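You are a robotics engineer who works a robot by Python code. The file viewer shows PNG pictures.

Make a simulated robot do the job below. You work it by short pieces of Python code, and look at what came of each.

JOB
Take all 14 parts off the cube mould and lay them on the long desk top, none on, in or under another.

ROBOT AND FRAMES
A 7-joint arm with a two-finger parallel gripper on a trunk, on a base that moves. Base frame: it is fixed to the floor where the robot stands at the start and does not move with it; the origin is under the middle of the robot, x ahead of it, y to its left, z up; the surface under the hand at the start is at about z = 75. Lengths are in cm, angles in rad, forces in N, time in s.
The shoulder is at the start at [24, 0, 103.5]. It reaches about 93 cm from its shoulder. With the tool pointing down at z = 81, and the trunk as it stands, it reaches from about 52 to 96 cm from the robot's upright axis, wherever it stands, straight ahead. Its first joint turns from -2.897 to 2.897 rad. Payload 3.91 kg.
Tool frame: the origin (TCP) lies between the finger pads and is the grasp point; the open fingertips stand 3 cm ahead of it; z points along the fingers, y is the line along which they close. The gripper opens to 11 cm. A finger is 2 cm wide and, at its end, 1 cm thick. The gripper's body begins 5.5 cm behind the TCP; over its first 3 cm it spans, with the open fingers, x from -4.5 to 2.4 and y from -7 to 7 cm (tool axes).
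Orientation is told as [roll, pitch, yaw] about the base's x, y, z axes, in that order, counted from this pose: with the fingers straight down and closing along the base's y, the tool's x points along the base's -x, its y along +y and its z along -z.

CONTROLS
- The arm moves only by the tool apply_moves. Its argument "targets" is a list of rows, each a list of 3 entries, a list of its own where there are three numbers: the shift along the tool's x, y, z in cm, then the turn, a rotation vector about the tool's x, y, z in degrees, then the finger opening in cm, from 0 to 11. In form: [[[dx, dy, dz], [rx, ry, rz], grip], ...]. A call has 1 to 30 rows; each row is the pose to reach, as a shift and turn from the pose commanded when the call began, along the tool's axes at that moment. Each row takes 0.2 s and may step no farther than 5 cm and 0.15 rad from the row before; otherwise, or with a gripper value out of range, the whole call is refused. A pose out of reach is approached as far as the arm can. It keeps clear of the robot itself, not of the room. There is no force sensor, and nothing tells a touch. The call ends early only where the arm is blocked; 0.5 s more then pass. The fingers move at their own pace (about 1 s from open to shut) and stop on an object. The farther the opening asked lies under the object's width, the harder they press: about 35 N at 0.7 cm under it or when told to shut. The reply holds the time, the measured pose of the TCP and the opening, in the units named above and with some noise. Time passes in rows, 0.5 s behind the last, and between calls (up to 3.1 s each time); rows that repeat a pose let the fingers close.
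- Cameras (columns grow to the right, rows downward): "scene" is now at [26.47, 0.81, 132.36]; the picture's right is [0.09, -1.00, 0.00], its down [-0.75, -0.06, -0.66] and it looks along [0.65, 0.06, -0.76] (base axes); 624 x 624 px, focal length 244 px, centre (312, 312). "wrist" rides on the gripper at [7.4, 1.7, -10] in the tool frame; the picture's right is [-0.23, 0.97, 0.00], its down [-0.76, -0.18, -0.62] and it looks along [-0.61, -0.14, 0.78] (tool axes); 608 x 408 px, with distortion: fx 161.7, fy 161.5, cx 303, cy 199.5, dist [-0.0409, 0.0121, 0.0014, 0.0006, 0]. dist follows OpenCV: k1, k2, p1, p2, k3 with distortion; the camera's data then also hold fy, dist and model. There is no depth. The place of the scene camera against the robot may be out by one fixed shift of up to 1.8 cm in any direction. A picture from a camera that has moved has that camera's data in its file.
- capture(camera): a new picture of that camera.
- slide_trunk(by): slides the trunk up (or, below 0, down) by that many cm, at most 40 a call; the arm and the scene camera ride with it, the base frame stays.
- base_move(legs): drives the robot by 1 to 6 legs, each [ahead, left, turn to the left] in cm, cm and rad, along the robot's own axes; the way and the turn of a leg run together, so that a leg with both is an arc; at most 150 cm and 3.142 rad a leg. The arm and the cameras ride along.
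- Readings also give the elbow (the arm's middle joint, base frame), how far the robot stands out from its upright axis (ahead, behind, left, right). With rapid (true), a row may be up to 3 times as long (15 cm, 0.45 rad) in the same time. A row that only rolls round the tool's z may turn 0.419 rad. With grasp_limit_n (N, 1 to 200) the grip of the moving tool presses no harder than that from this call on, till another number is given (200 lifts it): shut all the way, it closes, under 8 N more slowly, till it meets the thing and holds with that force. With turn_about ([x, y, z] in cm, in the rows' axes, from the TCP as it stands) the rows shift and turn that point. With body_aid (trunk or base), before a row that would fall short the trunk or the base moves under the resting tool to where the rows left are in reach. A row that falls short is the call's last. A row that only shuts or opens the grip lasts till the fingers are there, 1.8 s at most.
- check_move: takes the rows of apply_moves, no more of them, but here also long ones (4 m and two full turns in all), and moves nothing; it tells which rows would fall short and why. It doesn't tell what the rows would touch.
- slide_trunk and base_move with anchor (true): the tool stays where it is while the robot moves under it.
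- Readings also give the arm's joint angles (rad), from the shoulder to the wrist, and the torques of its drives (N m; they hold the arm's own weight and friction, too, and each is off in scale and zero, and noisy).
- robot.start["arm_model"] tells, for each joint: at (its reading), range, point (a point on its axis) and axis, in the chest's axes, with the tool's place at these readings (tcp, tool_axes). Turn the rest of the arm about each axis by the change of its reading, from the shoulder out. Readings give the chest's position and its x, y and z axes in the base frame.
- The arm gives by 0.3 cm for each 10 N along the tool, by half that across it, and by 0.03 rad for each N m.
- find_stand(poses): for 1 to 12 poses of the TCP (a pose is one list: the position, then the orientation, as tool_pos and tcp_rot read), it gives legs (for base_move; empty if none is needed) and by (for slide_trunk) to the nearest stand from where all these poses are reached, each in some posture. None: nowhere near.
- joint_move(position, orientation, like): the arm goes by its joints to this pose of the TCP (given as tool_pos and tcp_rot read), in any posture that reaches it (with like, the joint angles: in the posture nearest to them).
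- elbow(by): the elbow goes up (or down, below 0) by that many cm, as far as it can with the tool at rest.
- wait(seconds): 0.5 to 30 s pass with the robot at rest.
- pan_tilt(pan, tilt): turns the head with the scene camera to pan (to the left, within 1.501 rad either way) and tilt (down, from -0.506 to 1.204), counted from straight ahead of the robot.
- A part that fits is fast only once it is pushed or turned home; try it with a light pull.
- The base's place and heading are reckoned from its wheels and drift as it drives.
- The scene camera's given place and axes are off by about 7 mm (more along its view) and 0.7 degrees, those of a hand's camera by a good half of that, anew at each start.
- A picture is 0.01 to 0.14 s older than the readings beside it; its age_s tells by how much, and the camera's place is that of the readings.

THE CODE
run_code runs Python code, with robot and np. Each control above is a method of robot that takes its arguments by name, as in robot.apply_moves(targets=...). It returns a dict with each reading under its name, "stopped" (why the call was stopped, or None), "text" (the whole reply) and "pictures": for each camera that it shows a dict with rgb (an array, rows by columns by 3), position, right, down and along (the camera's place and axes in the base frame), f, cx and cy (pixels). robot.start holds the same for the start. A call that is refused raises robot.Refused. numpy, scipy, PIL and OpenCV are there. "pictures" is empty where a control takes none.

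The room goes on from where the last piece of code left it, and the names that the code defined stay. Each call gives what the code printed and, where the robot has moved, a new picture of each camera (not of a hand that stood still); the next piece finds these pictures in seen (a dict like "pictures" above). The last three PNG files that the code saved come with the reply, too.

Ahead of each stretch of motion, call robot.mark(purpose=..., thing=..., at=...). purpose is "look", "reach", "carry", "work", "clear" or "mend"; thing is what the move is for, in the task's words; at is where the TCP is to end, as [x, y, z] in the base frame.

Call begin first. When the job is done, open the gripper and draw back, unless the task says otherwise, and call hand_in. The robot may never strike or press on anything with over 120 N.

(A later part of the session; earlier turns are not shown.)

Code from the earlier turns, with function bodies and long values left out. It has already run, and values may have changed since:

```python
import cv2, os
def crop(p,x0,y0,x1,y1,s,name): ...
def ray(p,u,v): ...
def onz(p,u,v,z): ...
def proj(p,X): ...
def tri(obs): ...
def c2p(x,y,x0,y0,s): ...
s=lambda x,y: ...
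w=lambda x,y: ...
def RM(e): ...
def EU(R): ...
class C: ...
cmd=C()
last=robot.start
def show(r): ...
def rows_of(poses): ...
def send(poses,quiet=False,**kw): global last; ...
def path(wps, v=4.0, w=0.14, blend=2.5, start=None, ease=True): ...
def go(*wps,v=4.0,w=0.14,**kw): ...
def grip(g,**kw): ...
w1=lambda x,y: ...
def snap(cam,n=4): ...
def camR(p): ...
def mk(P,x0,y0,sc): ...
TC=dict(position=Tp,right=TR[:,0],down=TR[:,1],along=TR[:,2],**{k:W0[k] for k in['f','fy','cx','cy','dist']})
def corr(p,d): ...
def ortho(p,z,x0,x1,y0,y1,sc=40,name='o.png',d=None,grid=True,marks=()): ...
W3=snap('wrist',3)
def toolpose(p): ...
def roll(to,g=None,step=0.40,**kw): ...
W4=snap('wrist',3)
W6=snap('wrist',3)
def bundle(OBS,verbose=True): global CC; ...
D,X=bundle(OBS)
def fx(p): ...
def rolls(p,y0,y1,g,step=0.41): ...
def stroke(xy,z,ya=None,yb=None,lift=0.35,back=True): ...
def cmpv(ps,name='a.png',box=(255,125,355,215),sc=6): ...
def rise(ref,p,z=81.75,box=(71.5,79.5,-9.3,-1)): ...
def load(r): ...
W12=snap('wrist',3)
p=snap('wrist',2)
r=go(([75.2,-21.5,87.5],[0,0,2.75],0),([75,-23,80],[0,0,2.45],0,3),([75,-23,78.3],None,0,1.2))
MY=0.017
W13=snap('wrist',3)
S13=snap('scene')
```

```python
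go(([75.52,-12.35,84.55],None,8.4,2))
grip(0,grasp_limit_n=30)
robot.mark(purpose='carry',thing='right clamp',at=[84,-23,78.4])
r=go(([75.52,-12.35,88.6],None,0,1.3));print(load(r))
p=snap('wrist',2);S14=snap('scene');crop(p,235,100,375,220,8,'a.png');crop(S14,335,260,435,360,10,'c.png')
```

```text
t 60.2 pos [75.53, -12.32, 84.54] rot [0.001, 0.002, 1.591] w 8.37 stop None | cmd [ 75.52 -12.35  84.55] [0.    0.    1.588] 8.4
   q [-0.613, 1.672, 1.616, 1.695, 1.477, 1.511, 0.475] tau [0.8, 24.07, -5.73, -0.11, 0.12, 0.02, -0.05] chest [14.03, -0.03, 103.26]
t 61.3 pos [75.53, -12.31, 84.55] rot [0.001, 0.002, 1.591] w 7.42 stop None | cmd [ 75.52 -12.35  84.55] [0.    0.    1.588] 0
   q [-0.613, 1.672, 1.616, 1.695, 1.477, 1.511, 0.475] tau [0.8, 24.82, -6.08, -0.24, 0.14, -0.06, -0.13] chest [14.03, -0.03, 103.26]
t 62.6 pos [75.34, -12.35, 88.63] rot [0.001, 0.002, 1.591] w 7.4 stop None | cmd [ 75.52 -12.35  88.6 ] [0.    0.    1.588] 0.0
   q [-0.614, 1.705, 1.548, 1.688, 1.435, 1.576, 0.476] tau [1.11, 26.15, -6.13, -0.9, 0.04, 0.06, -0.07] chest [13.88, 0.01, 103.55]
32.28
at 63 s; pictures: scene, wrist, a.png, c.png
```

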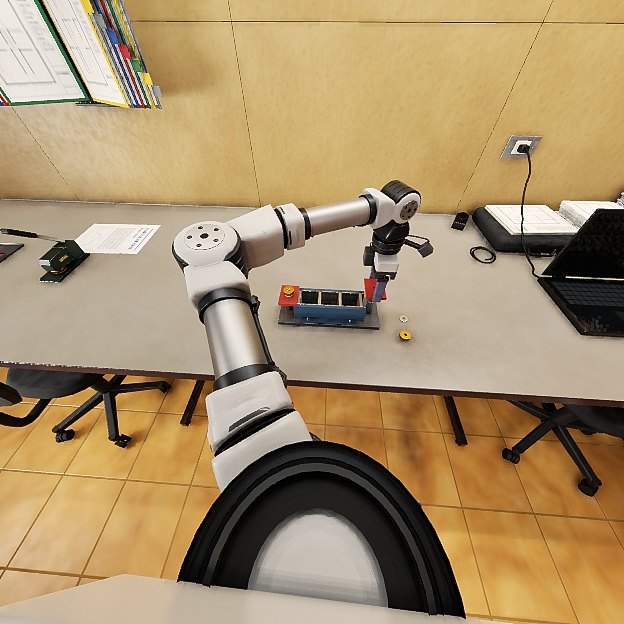

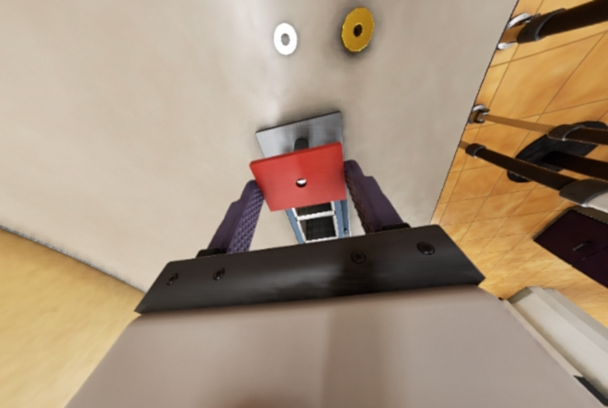

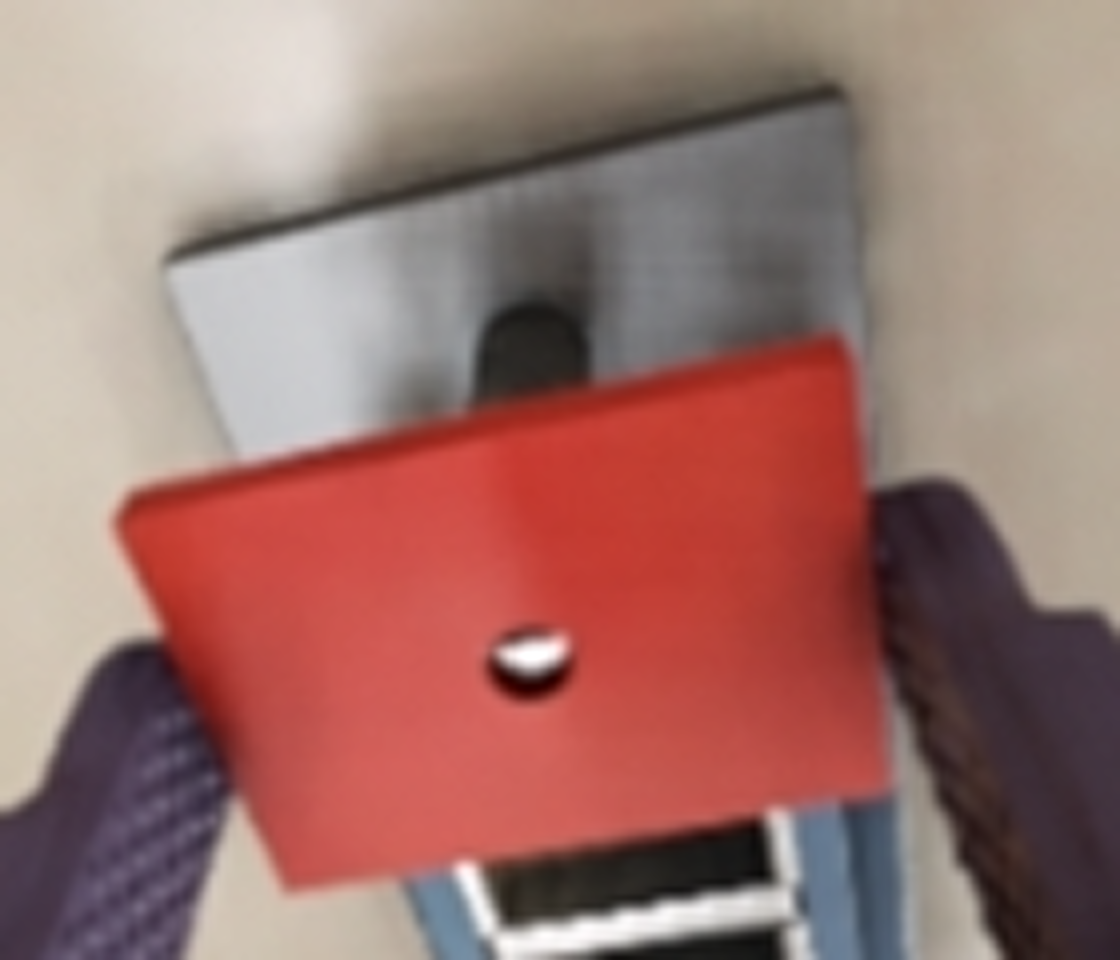

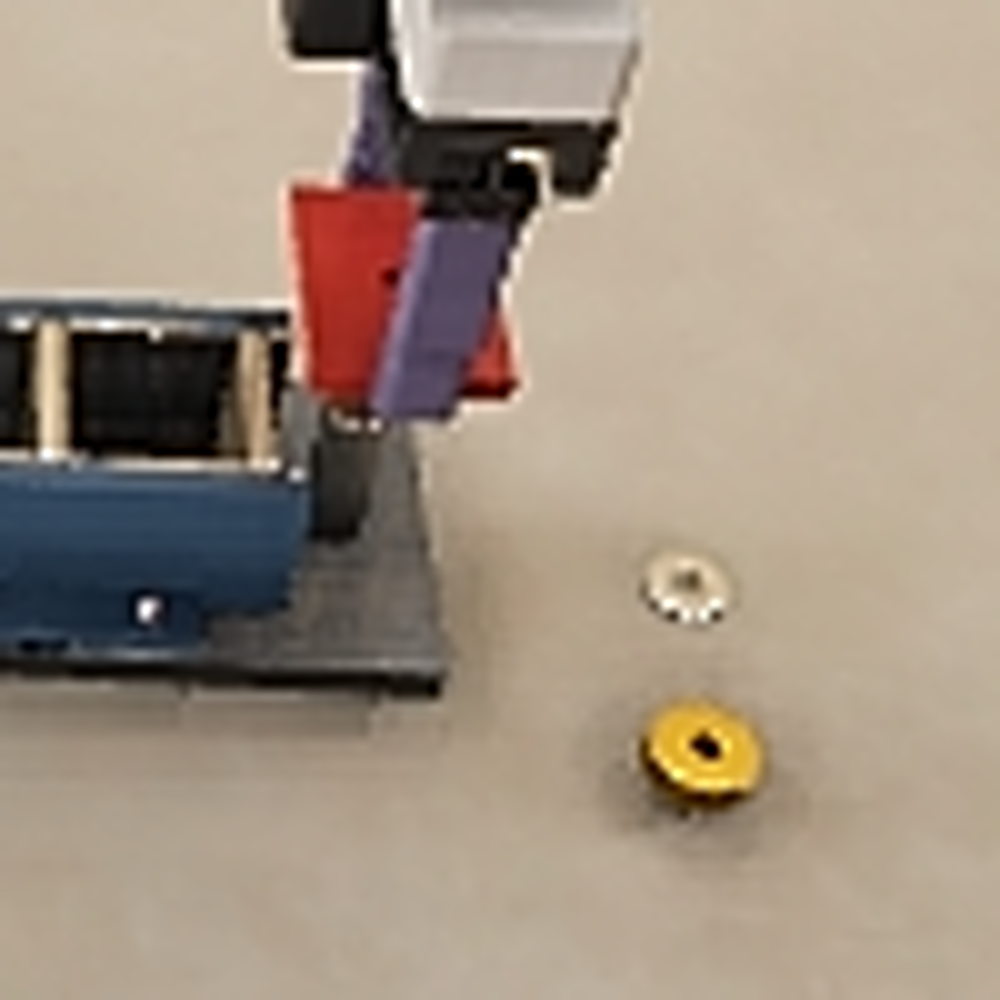

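```python
r=go(([82.5,-22,88],None,0),([84,-23,80],None,0,3),([84,-23,78.33],None,0,1.2));print(load(r))
robot.mark(purpose='clear',thing='right clamp',at=[84,-23,86])
grip(8.8,quiet=True)
robot.mark(purpose='reach',thing='right spacer sleeve',at=[75.5,-12.3,82.5])
go(([83.5,-22.5,87],None,7,3),([75.5,-12.5,88.3],[0,0,np.pi/2+MY],4.0))
W15=snap('wrist',3);S15=snap('scene');print(toolpose(W15))
crop(W15,245,100,365,220,8,'a.png');_=ortho(W15,81.45,70,81,-17,-7,80,'b.png');crop(S15,335,260,435,360,8,'c.png')
```

```text
t 64.7 pos [83.93, -22.99, 78.15] rot [0.001, 0.002, 1.591] w 7.4 stop None | cmd [ 84.   -23.    78.33] [0.    0.    1.588] 0.0
   q [-0.202, 1.555, 1.684, 1.143, 1.538, 1.459, 0.613] tau [0.95, 32.37, -5.7, 0.13, 0.1, 0.04, -0.05] chest [13.88, 0.02, 103.55]
38.07
t 67.3 pos [75.38, -12.6, 88.38] rot [-0.001, 0.002, 1.591] w 4.01 stop None | cmd [ 75.5 -12.5  88.3] [0.    0.    1.588] 4.0
   q [-0.609, 1.714, 1.562, 1.686, 1.428, 1.56, 0.475] tau [0.87, 24.12, -5.79, -0.63, 0.02, 0.16, -0.04] chest [13.87, 0.01, 103.55]
(array([ 75.51, -12.62,  88.49]), array([-1.6000e-03,  6.0000e-04,  1.5883e+00]))
at 67 s; pictures: scene, wrist, a.png, b.png, c.png
```

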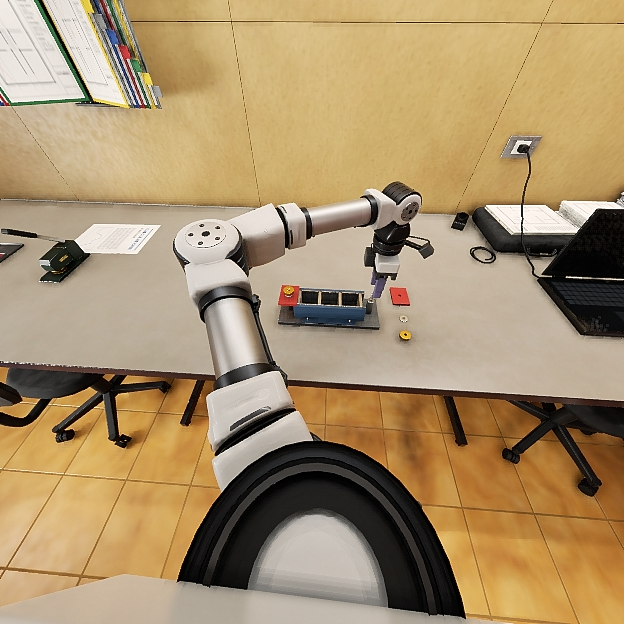

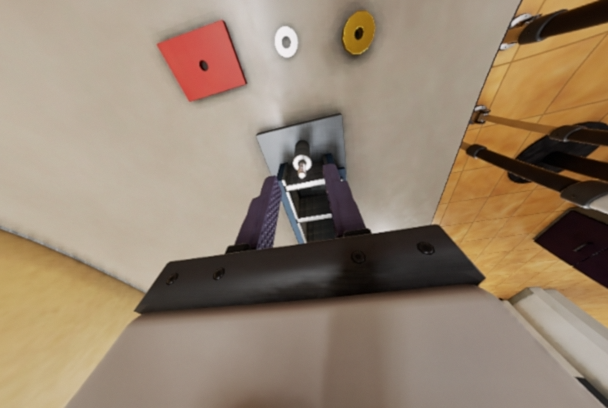

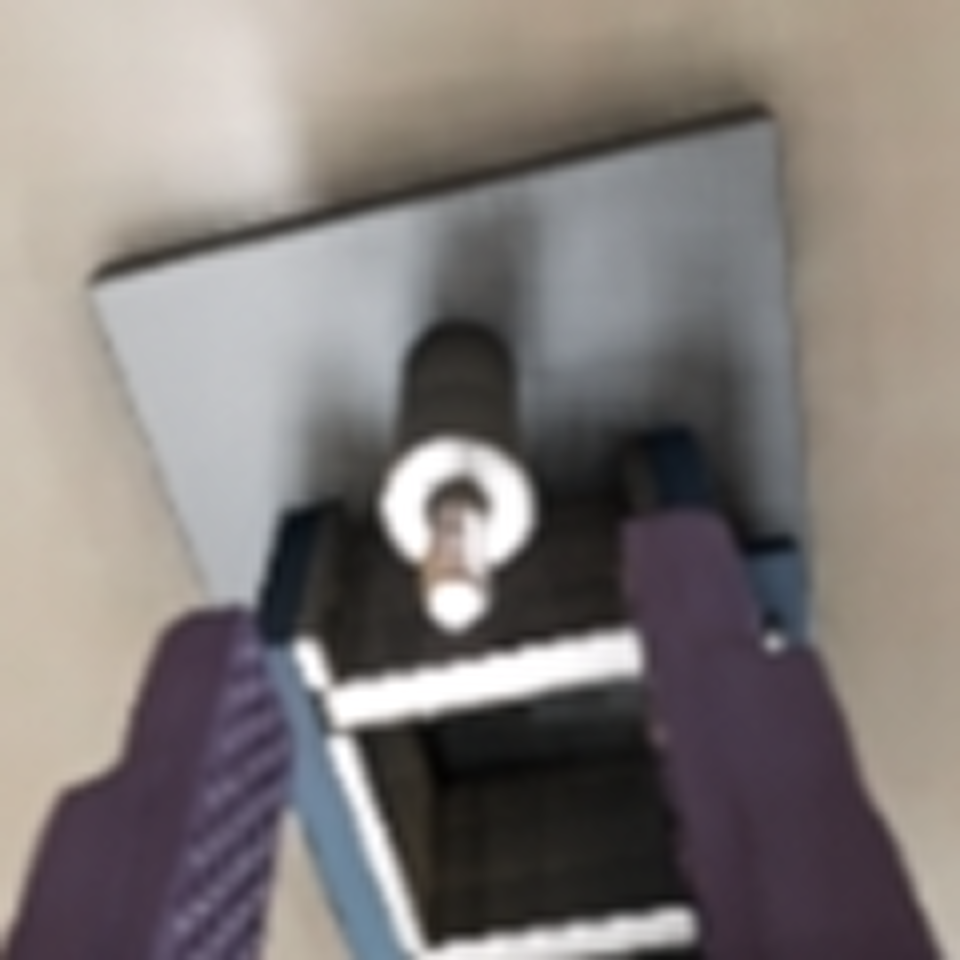

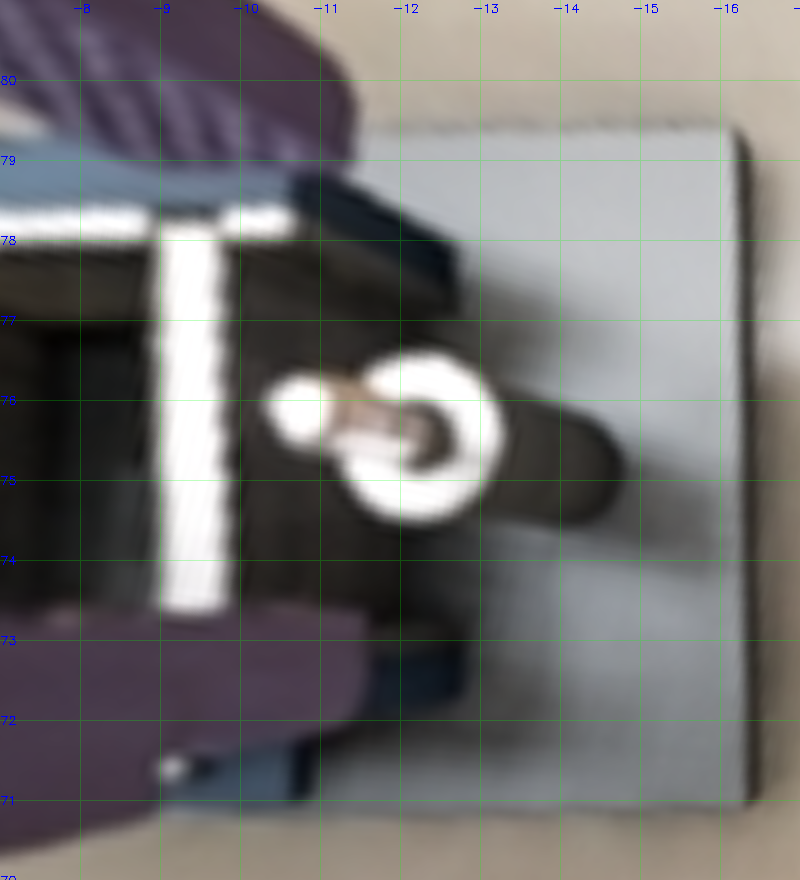

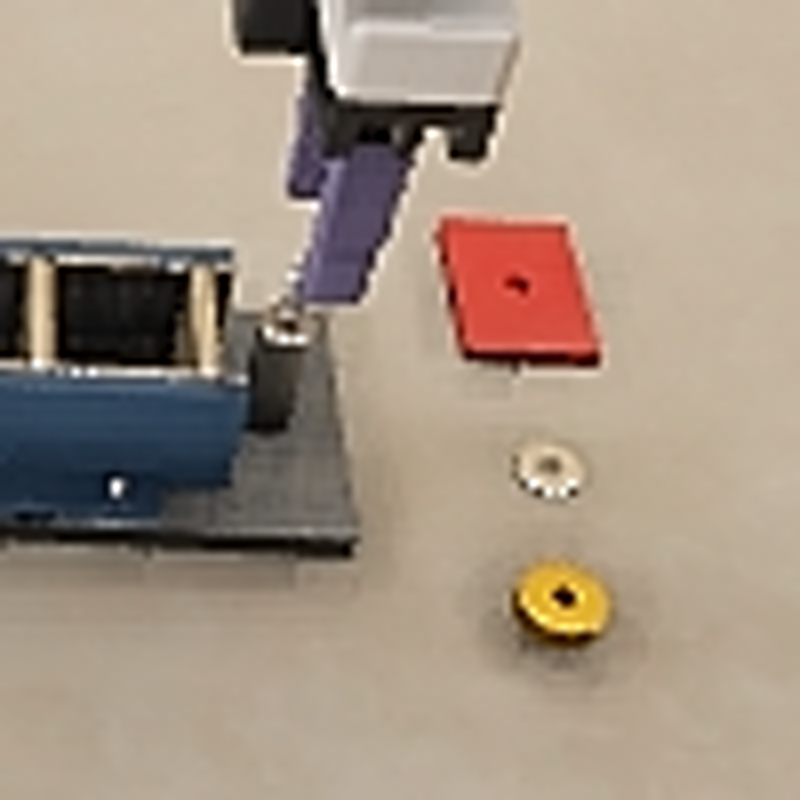

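```python
go(([75.5,-12.35,82.5],None,3.4,2.5))
grip(0,grasp_limit_n=20)
robot.mark(purpose='carry',thing='right spacer sleeve',at=[61.5,-21,81.3])
r=go(([75.5,-12.35,84],None,0,1.0),([75.5,-12.35,91.5],None,0,2.2));print(load(r))
p=snap('wrist',2);S14=snap('scene');crop(p,235,100,375,220,8,'a.png');crop(S14,335,250,435,350,10,'c.png')
```

```text
t 68.5 pos [75.6, -12.3, 82.3] rot [0.003, 0.002, 1.591] w 3.51 stop None | cmd [ 75.5  -12.35  82.5 ] [0.    0.    1.588] 3.4
   q [-0.609, 1.628, 1.639, 1.693, 1.52, 1.496, 0.471] tau [0.61, 24.73, -5.66, 0.29, 0.13, 0.0, -0.11] chest [13.87, 0.02, 103.56]
t 70.2 pos [75.59, -12.29, 82.31] rot [0.003, 0.002, 1.591] w 1.89 stop None | cmd [ 75.5  -12.35  82.5 ] [0.    0.    1.588] 0
   q [-0.611, 1.628, 1.639, 1.695, 1.52, 1.496, 0.471] tau [0.69, 25.04, -5.89, 0.0, 0.15, 0.01, -0.11] chest [13.87, 0.02, 103.56]
t 71.8 pos [75.38, -12.59, 91.43] rot [0.003, 0.002, 1.591] w 1.88 stop None | cmd [ 75.5  -12.35  91.5 ] [0.    0.    1.588] 0.0
   q [-0.607, 1.745, 1.515, 1.665, 1.389, 1.607, 0.485] tau [1.5, 25.71, -6.08, -1.24, -0.03, 0.18, -0.12] chest [13.87, 0.02, 103.56]
31.79
at 72 s; pictures: scene, wrist, a.png, c.png
```

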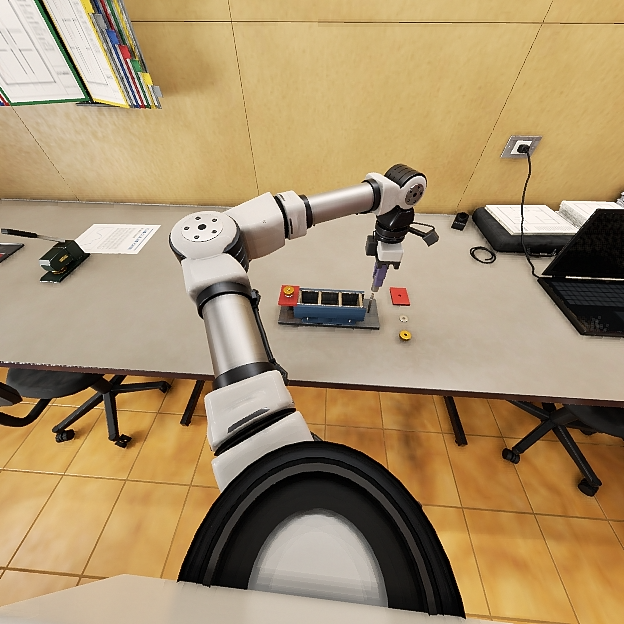

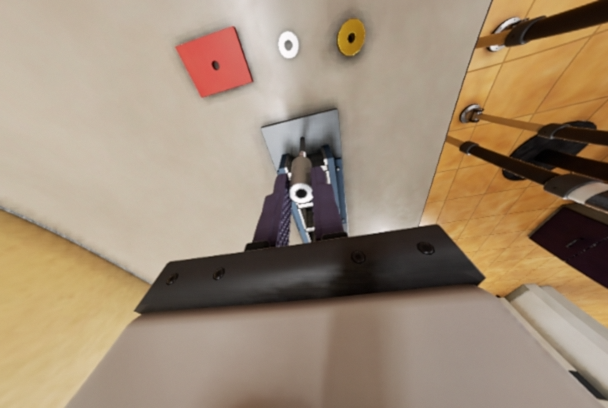

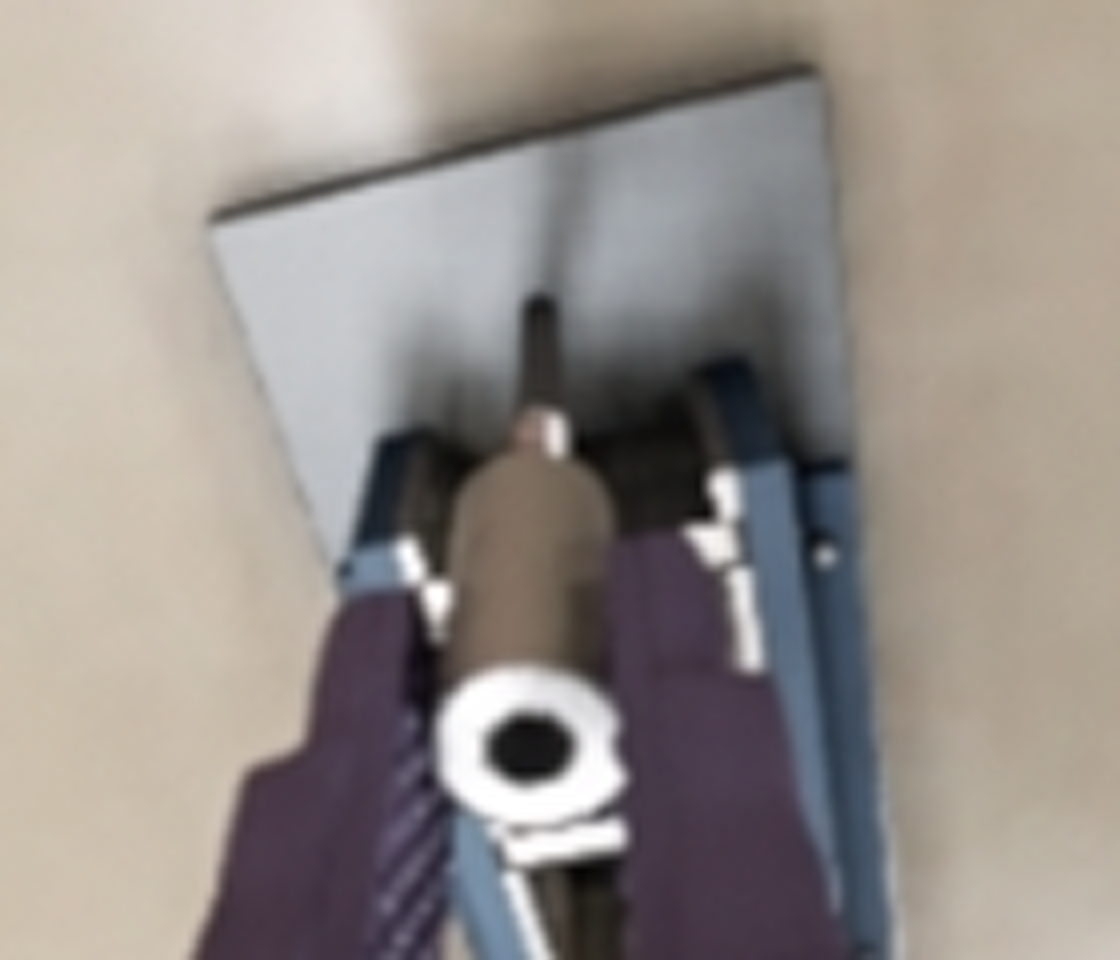

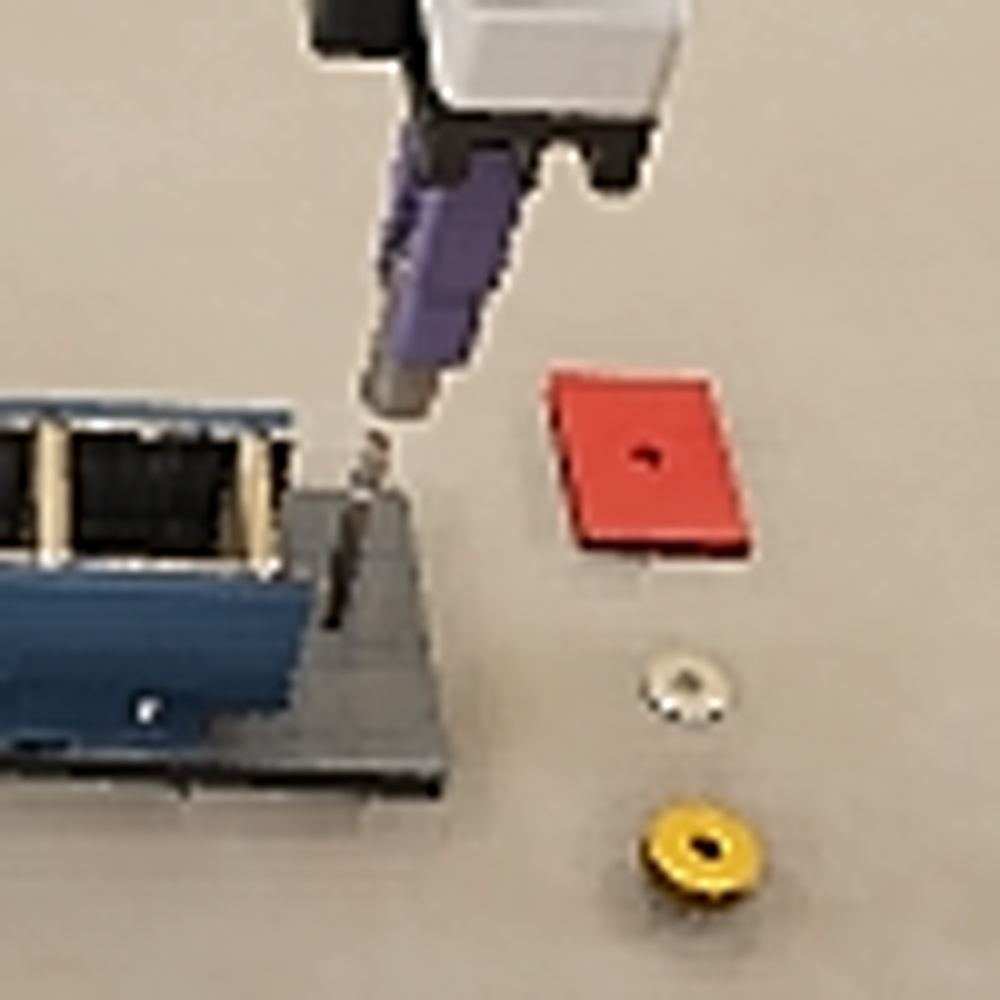

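```python
l0=None
r=go(([63,-20,89],[0,0,0.9],0),([61.5,-21,83],[0,0,0.7],0,3),([61.5,-21,81.2],None,0,1.0));print(load(r))
robot.mark(purpose='clear',thing='right spacer sleeve',at=[61.5,-21,87])
grip(4.0,quiet=True);print(load(last))
robot.mark(purpose='reach',thing='left nut',at=[75.1,10.6,85.9])
go(([61.5,-21,86.5],[0,0,0.7],4.0,3),([64,-15,90],[0,0,0.5],4.4),([75.1,10.6,89.5],[0,0,-0.3],4.6))
W16=snap('wrist',3);S16=snap('scene');print(toolpose(W16))
crop(W16,245,100,365,220,8,'a.png');_=ortho(W16,84.11,71.5,78.5,7,14,100,'b.png');_=ortho(W16,81.45,69,82,-12,16,45,'c.png')
```

```text
t 74.2 pos [61.45, -21.03, 81.18] rot [0.0, 0.002, 0.706] w 1.88 stop None | cmd [ 61.5 -21.   81.2] [0.  0.  0.7] 0.0
   q [-0.518, 1.599, 1.642, 2.063, 1.578, 1.494, 0.894] tau [0.91, 20.76, -5.31, 0.75, 0.11, -0.04, -0.15] chest [14.04, -0.11, 103.7]
26.07
27.18
t 78.0 pos [75.12, 10.81, 89.39] rot [-0.002, 0.002, -0.298] w 4.57 stop None | cmd [75.1 10.6 89.5] [ 0.   0.  -0.3] 4.6
   q [-1.061, 1.618, 1.449, 1.705, 1.504, 1.688, 2.789] tau [1.32, 24.05, -5.61, -0.07, 0.0, 0.23, -0.09] chest [14.01, 0.03, 103.43]
(array([75.37, 10.67, 89.44]), array([-0.0014,  0.0005, -0.2989]))
at 78 s; pictures: scene, wrist, a.png, b.png, c.png
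```

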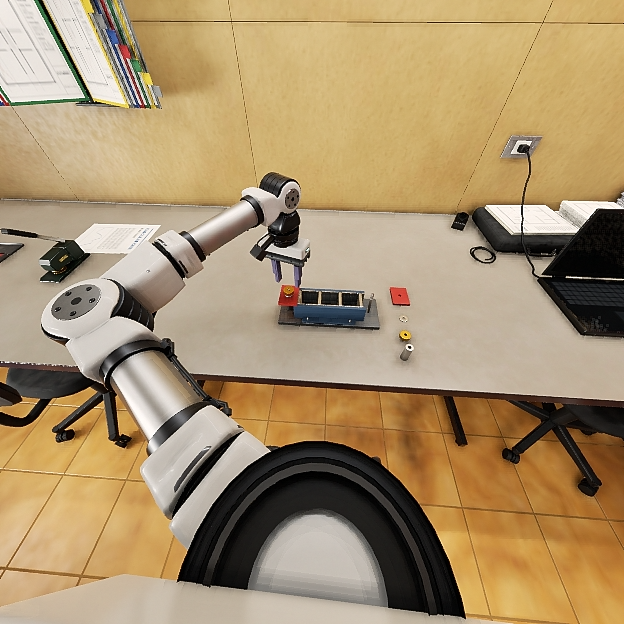

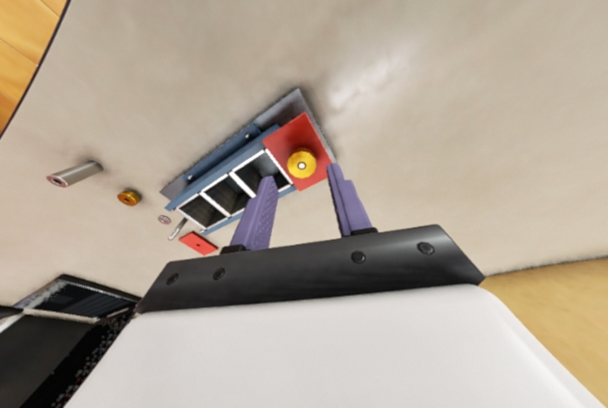

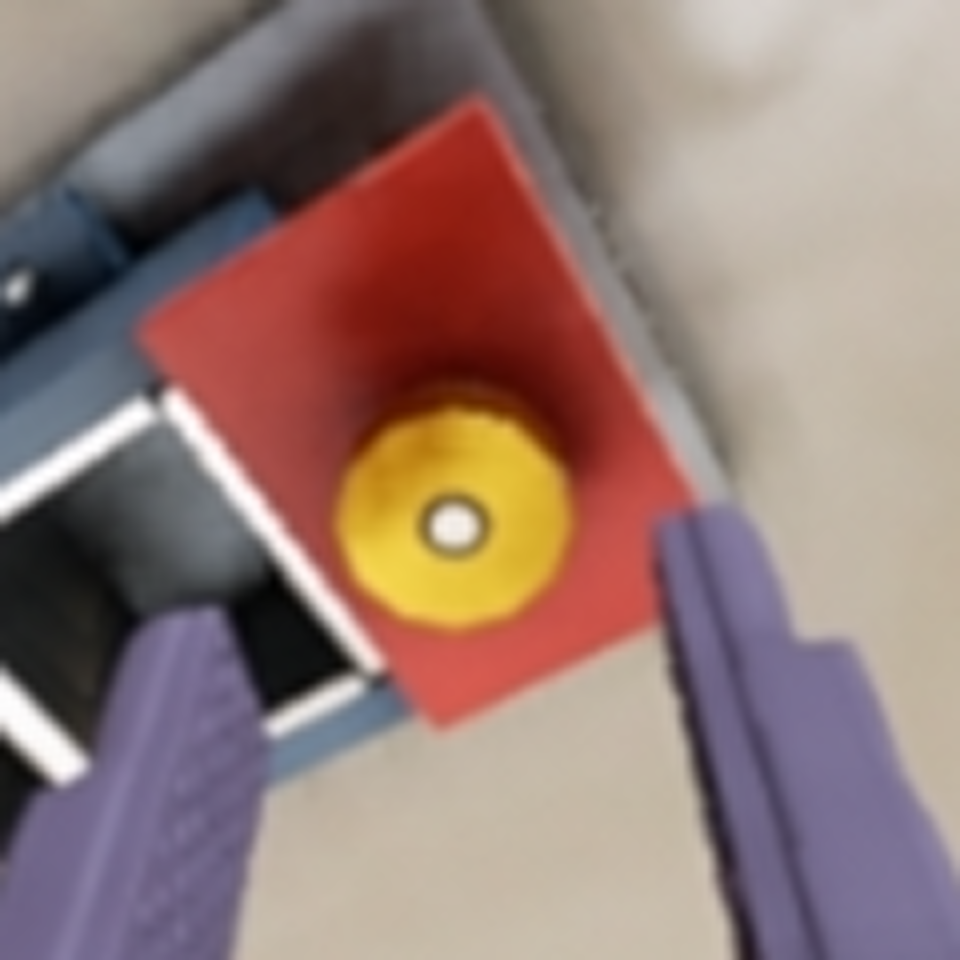

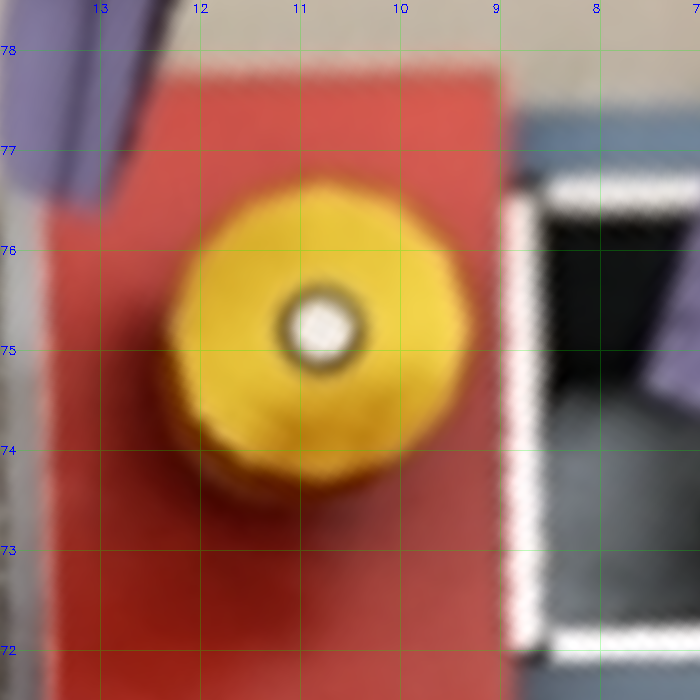

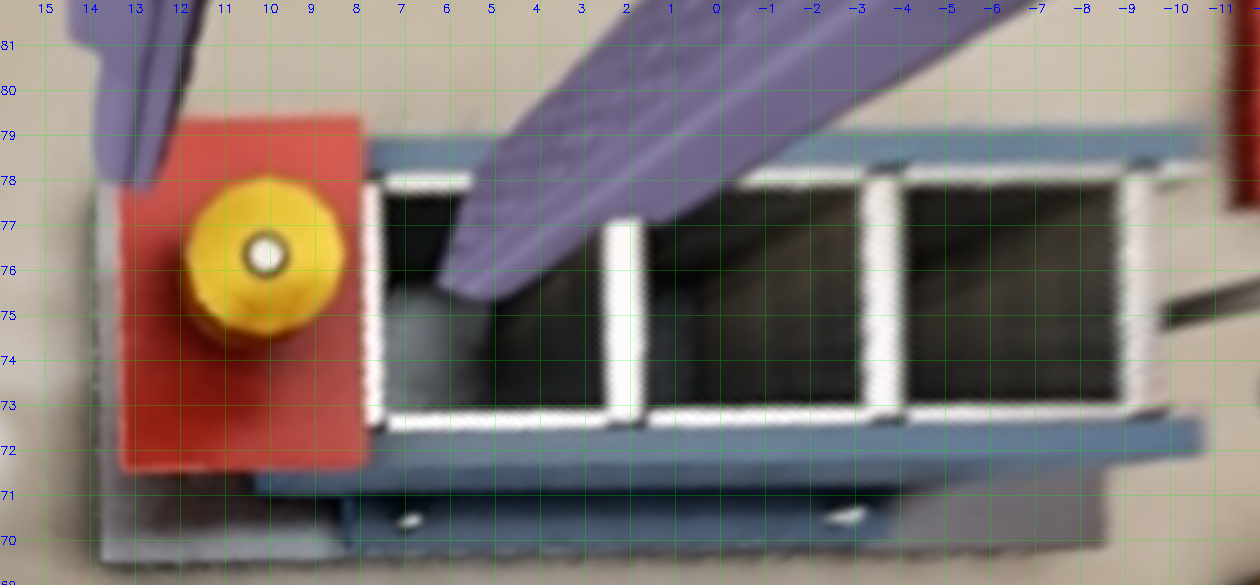

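```python
go(([75.03,10.72,85.9],[0,0,-0.245],4.0),v=2)
W17=snap('wrist',3);print(toolpose(W17));cmpv([W3,W17])
tc=corr(TC,D)
def intool(u,v,z): return onz(tc,u,v,z).round(2)
def nutc(p):
    im=p['rgb'][172:198,288:314].astype(float);g=cv2.resize(im[...,2],None,fx=8,fy=8,interpolation=cv2.INTER_CUBIC)
    m=g>0.6*g[60:150,60:150].max();n,l=cv2.connectedComponents(m.astype(np.uint8));k=l[60:150,60:150].ravel()[g[60:150,60:150].argmax()]
    ys,xs=np.nonzero(l==k);return 288+(xs.mean()+.5)/8-.5,172+(ys.mean()+.5)/8-.5
for p in(W3,W4,W6,W17):print(nutc(p),intool(*nutc(p),1.78))
```

```text
t 79.1 pos [74.93, 10.69, 85.8] rot [0.0, 0.002, -0.25] w 3.98 stop None | cmd [75.03 10.72 85.9 ] [ 0.     0.    -0.245] 4.0
   q [-1.068, 1.574, 1.503, 1.726, 1.555, 1.639, 2.733] tau [1.01, 24.38, -6.29, 0.21, -0.03, 0.14, -0.07] chest [14.01, 0.03, 103.43]
(array([75.13, 10.78, 85.86]), array([ 0.0008,  0.0019, -0.2492]))
(np.float64(300.966859430605), np.float64(185.10403692170817)) [0.17 0.05 1.78]
(np.float64(300.43484714502273), np.float64(185.10096639717028)) [0.18 0.01 1.78]
(np.float64(300.3955487804878), np.float64(184.58859756097561)) [0.23 0.02 1.78]
(np.float64(303.2968329747176), np.float64(186.14856777837548)) [0.03 0.21 1.78]
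at 79 s; pictures: scene, wrist, a.png
```

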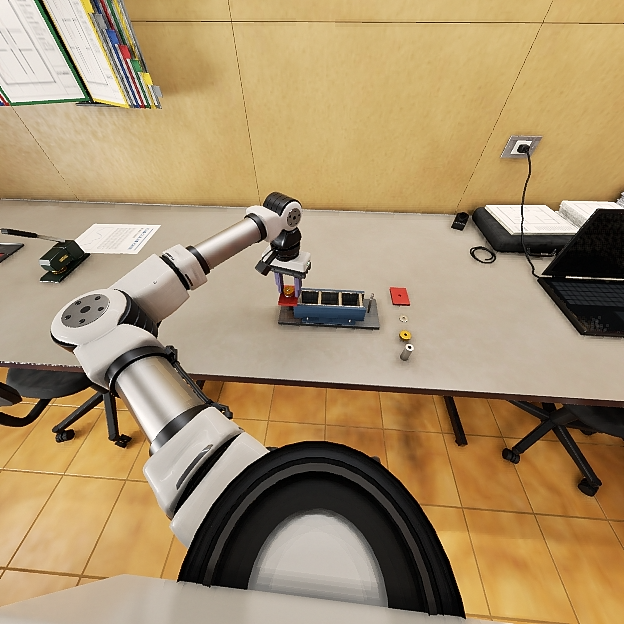

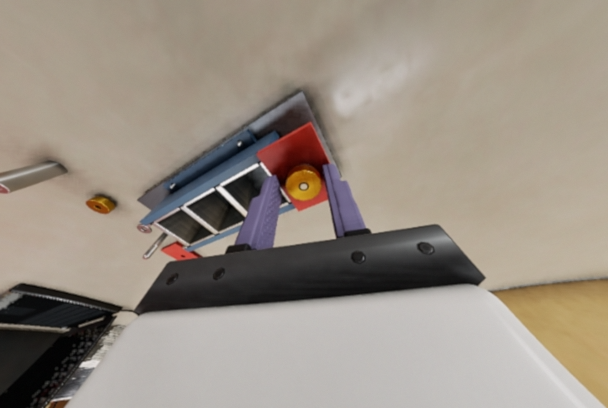

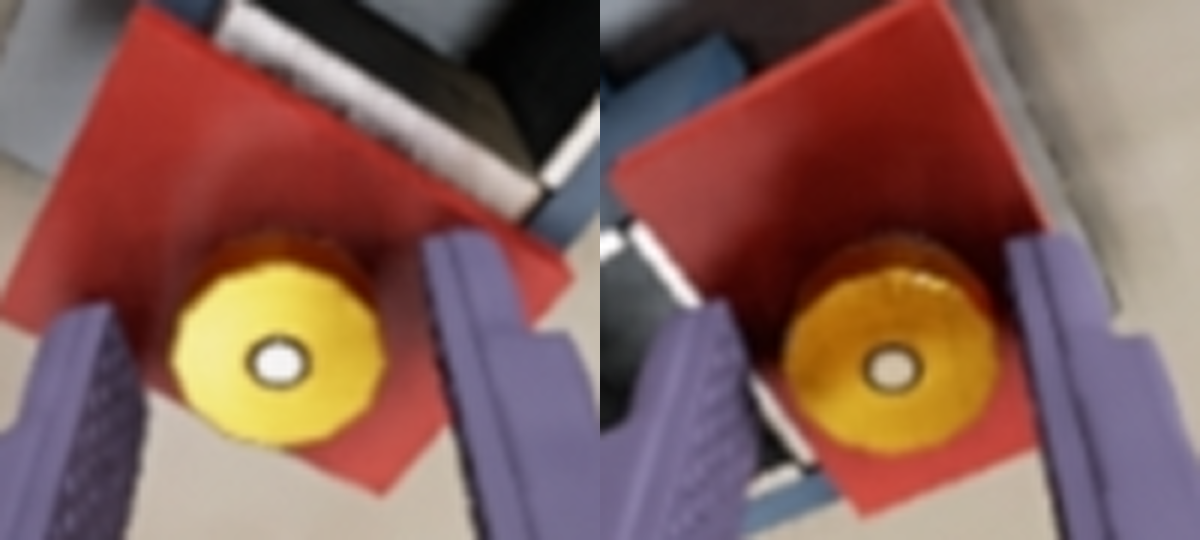

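```python
robot.mark(purpose='work',thing='left nut',at=[75.05,10.9,86.6])
NL=[75.05,10.9]
send([(np.r_[NL,85.9],cmd.e.copy(),3.4),(np.r_[NL,85.9],cmd.e.copy(),0)],grasp_limit_n=40)
r=stroke(NL,85.9,ya=-0.245,yb=5.36,lift=0.3,back=False);print(load(r))
W18=snap('wrist',3);print(toolpose(W18),nutc(W18));cmpv([W17,W18])
```

```text
t 79.8 pos [75.07, 10.98, 85.9] rot [0.0, 0.002, -0.25] w 2.83 stop None | cmd [75.05 10.9  85.9 ] [ 0.     0.    -0.245] 0
   q [-1.07, 1.574, 1.503, 1.721, 1.555, 1.639, 2.738] tau [1.2, 24.91, -5.94, 0.93, -0.13, 0.19, -0.18] chest [14.02, 0.04, 103.43]
t 83.2 pos [74.99, 10.89, 85.99] rot [0.0, 0.001, -0.92] w 2.8 stop None | cmd [75.05 10.9  86.2 ] [0.   0.   5.36] 0
   q [-1.072, 1.602, 1.532, 1.724, 1.534, 1.606, -2.875] tau [1.99, 28.73, -8.53, 0.76, -0.23, -0.85, -0.12] chest [14.11, 0.09, 103.82]
37.26
(array([75.22, 10.88, 85.94]), array([ 4.000e-04,  3.800e-03, -9.197e-01])) (np.float64(300.5974887133183), np.float64(185.79240970654627))
at 83 s; pictures: scene, wrist, a.png
```

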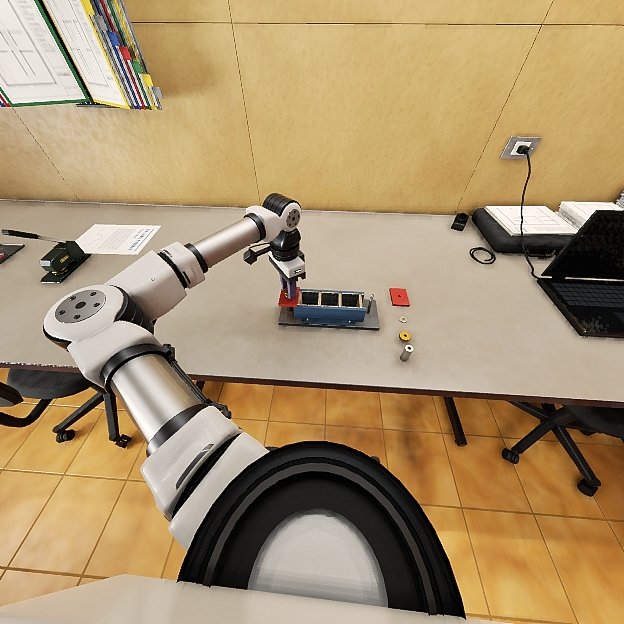

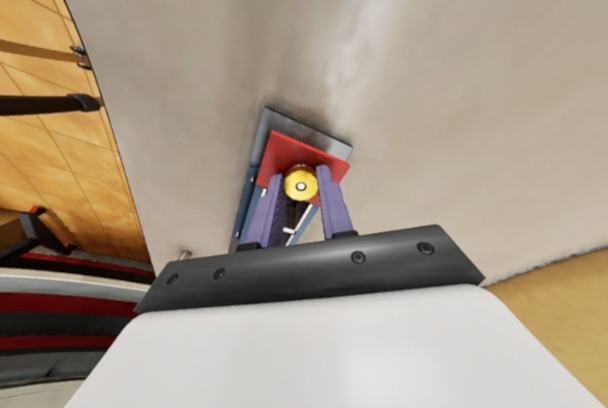

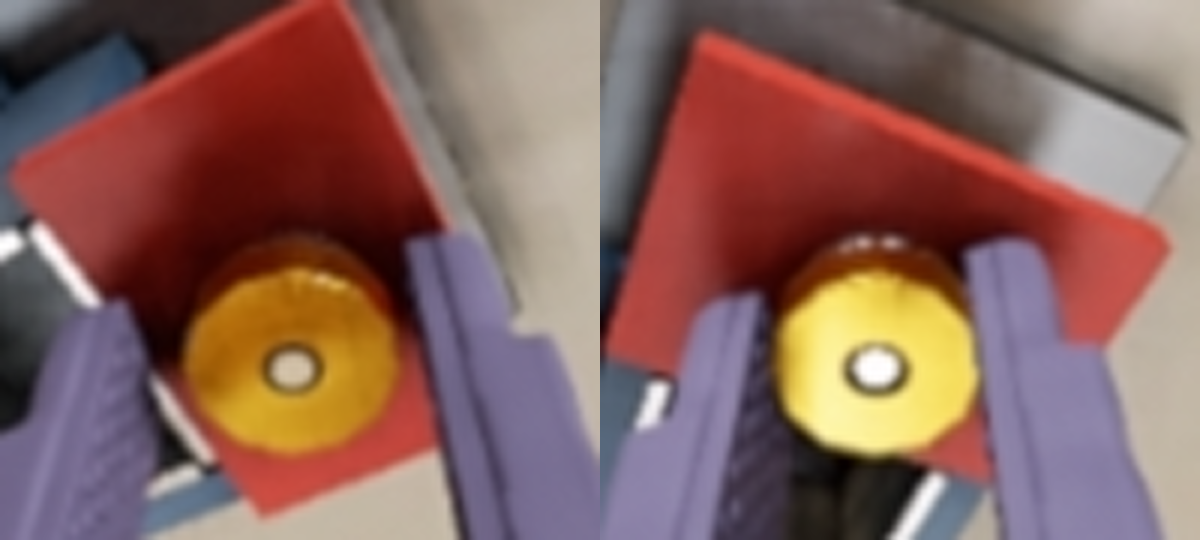

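```python
zz=85.9;Ws=[]
for k in range(4):
    zz+=0.1
    r=stroke(NL,zz,ya=-0.40,yb=5.36,lift=0.42)
    p=snap('wrist',2);Ws.append(p);print('load',load(r))
    if load(r)<34.2:break
cmpv(Ws,box=(270,150,335,210),sc=5)
```

```text
t 88.0 pos [75.01, 10.83, 86.0] rot [-0.001, 0.0, -0.4] w 2.85 stop None | cmd [75.05 10.9  86.  ] [ 0.   0.  -0.4] 0
   q [-1.072, 1.567, 1.497, 1.724, 1.564, 1.642, 2.892] tau [1.14, 24.45, -5.68, 0.55, -0.12, 0.16, -0.16] chest [14.03, 0.06, 103.74]
t 91.4 pos [75.06, 10.98, 86.13] rot [0.0, -0.002, -0.924] w 2.8 stop None | cmd [75.05 10.9  86.42] [0.   0.   5.36] 0
   q [-1.075, 1.63, 1.548, 1.726, 1.508, 1.581, -2.871] tau [1.15, 29.65, -8.19, -0.5, 0.36, -0.11, -0.02] chest [14.07, 0.07, 103.73]
load 37.839999999999996
t 96.2 pos [75.02, 10.99, 86.13] rot [-0.002, 0.001, -0.403] w 2.82 stop None | cmd [75.05 10.9  86.1 ] [ 0.   0.  -0.4] 0
   q [-1.072, 1.578, 1.497, 1.724, 1.553, 1.642, 2.89] tau [2.27, 24.07, -6.05, 0.57, -0.3, -0.3, -0.19] chest [13.92, 0.12, 103.51]
t 99.7 pos [74.97, 10.86, 86.38] rot [0.001, 0.003, -0.919] w 2.8 stop None | cmd [75.05 10.9  86.52] [0.   0.   5.36] 0
   q [-1.073, 1.66, 1.567, 1.724, 1.485, 1.562, -2.875] tau [2.1, 28.34, -8.45, 0.17, -0.29, -0.72, -0.15] chest [14.02, -0.0, 103.57]
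load 36.79
t 104.2 pos [75.01, 10.98, 86.25] rot [0.001, 0.001, -0.403] w 2.83 stop None | cmd [75.05 10.9  86.2 ] [ 0.   0.  -0.4] 0
   q [-1.073, 1.602, 1.501, 1.724, 1.531, 1.634, 2.89] tau [1.08, 24.44, -5.98, 0.29, 0.02, 0.14, -0.14] chest [14.03, -0.08, 102.86]
t 107.7 pos [74.95, 10.89, 86.31] rot [0.003, 0.005, -0.922] w 2.82 stop None | cmd [75.05 10.9  86.62] [0.   0.   5.36] 0
   q [-1.072, 1.796, 1.66, 1.724, 1.365, 1.452, -2.85] tau [2.04, 28.57, -8.13, -0.98, -0.32, -0.84, -0.2] chest [14.1, -0.01, 102.77]
load 36.7
t 112.2 pos [74.94, 10.86, 86.34] rot [0.002, 0.0, -0.399] w 2.84 stop None | cmd [75.05 10.9  86.3 ] [ 0.   0.  -0.4] 0
   q [-1.073, 1.607, 1.508, 1.724, 1.527, 1.628, 2.89] tau [1.48, 24.55, -6.01, 0.56, -0.57, 0.07, -0.1] chest [14.1, -0.02, 103.06]
t 115.7 pos [74.93, 10.85, 86.66] rot [0.0, -0.004, -0.921] w 2.84 stop None | cmd [75.05 10.9  86.72] [0.   0.   5.36] 0
   q [-1.072, 1.799, 1.663, 1.721, 1.354, 1.445, -2.847] tau [1.04, 24.32, -5.93, -1.4, 0.0, -0.03, 0.01] chest [13.99, 0.03, 102.96]
load 30.25
at 116 s; pictures: scene, wrist, a.png
```

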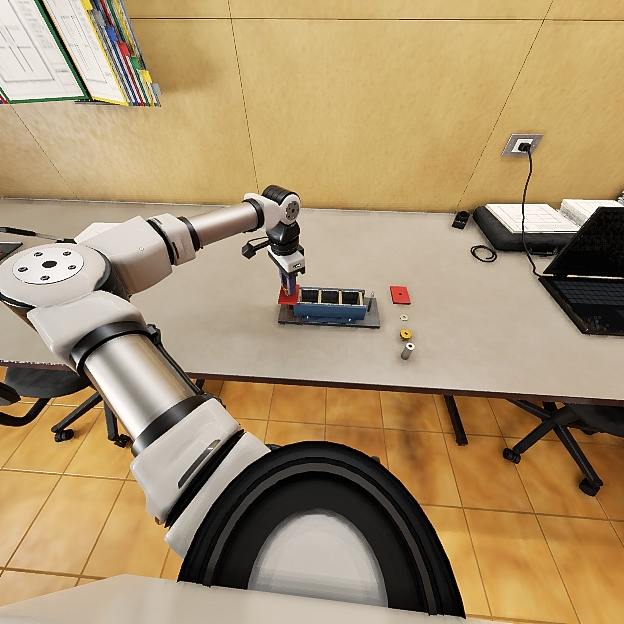

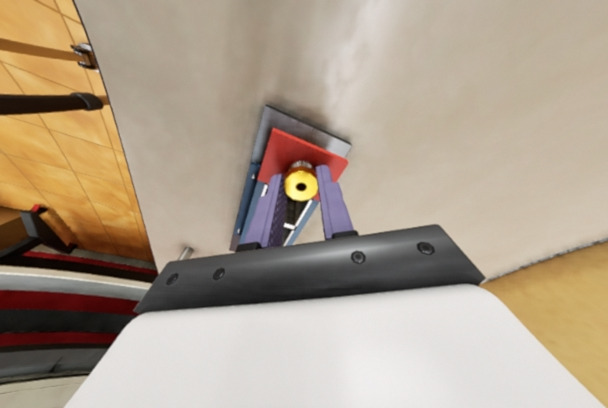

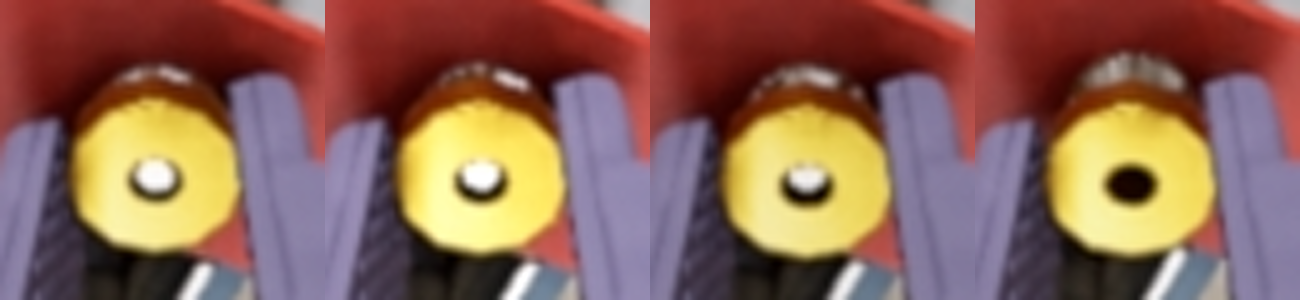

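```python
robot.mark(purpose='carry',thing='left nut',at=[68,21,78.3])
YQ=1.5*np.pi+MY
r=go(([75.05,10.9,89.3],None,0,1.5),([69.5,19.5,88.3],[0,0,5.2],0),([68,21,80],[0,0,5.1],0,3),([68,21,78.3],None,0,1.2));print(load(r))
robot.mark(purpose='clear',thing='left nut',at=[68,21,87])
grip(4.2,quiet=True)
robot.mark(purpose='reach',thing='left washer',at=[75.05,10.9,85.25])
go(([68.3,20.7,87.5],[0,0,5.0],4.2,3),([75.05,10.9,88.6],[0,0,YQ],3.8),([75.05,10.9,86.2],None,3.6,2))
W19=snap('wrist',3);print(toolpose(W19));crop(W19,255,120,355,210,10,'a.png');_=ortho(W19,82.55,71.5,78.5,7,14,100,'b.png')
```

```text
t 118.0 pos [67.93, 21.07, 78.45] rot [0.0, 0.001, -1.183] w 2.84 stop None | cmd [68.  21.  78.3] [0.  0.  5.1] 0.0
   q [-1.351, 1.691, 1.765, 1.852, 1.506, 1.353, -2.443] tau [0.37, 21.25, -4.47, -0.23, 0.37, -0.05, -0.02] chest [14.06, 0.04, 102.71]
25.72
t 121.5 pos [74.98, 11.0, 86.11] rot [0.002, 0.003, -1.555] w 4.01 stop None | cmd [75.05 10.9  86.2 ] [0.    0.    4.729] 3.6
   q [-1.07, 1.759, 1.644, 1.719, 1.398, 1.473, -2.222] tau [0.99, 24.29, -5.76, -0.86, 0.1, 0.09, -0.12] chest [14.01, 0.01, 103.05]
(array([75.17, 11.  , 86.27]), array([ 0.0019,  0.0031, -1.5533]))
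at 122 s; pictures: scene, wrist, a.png, b.png
```

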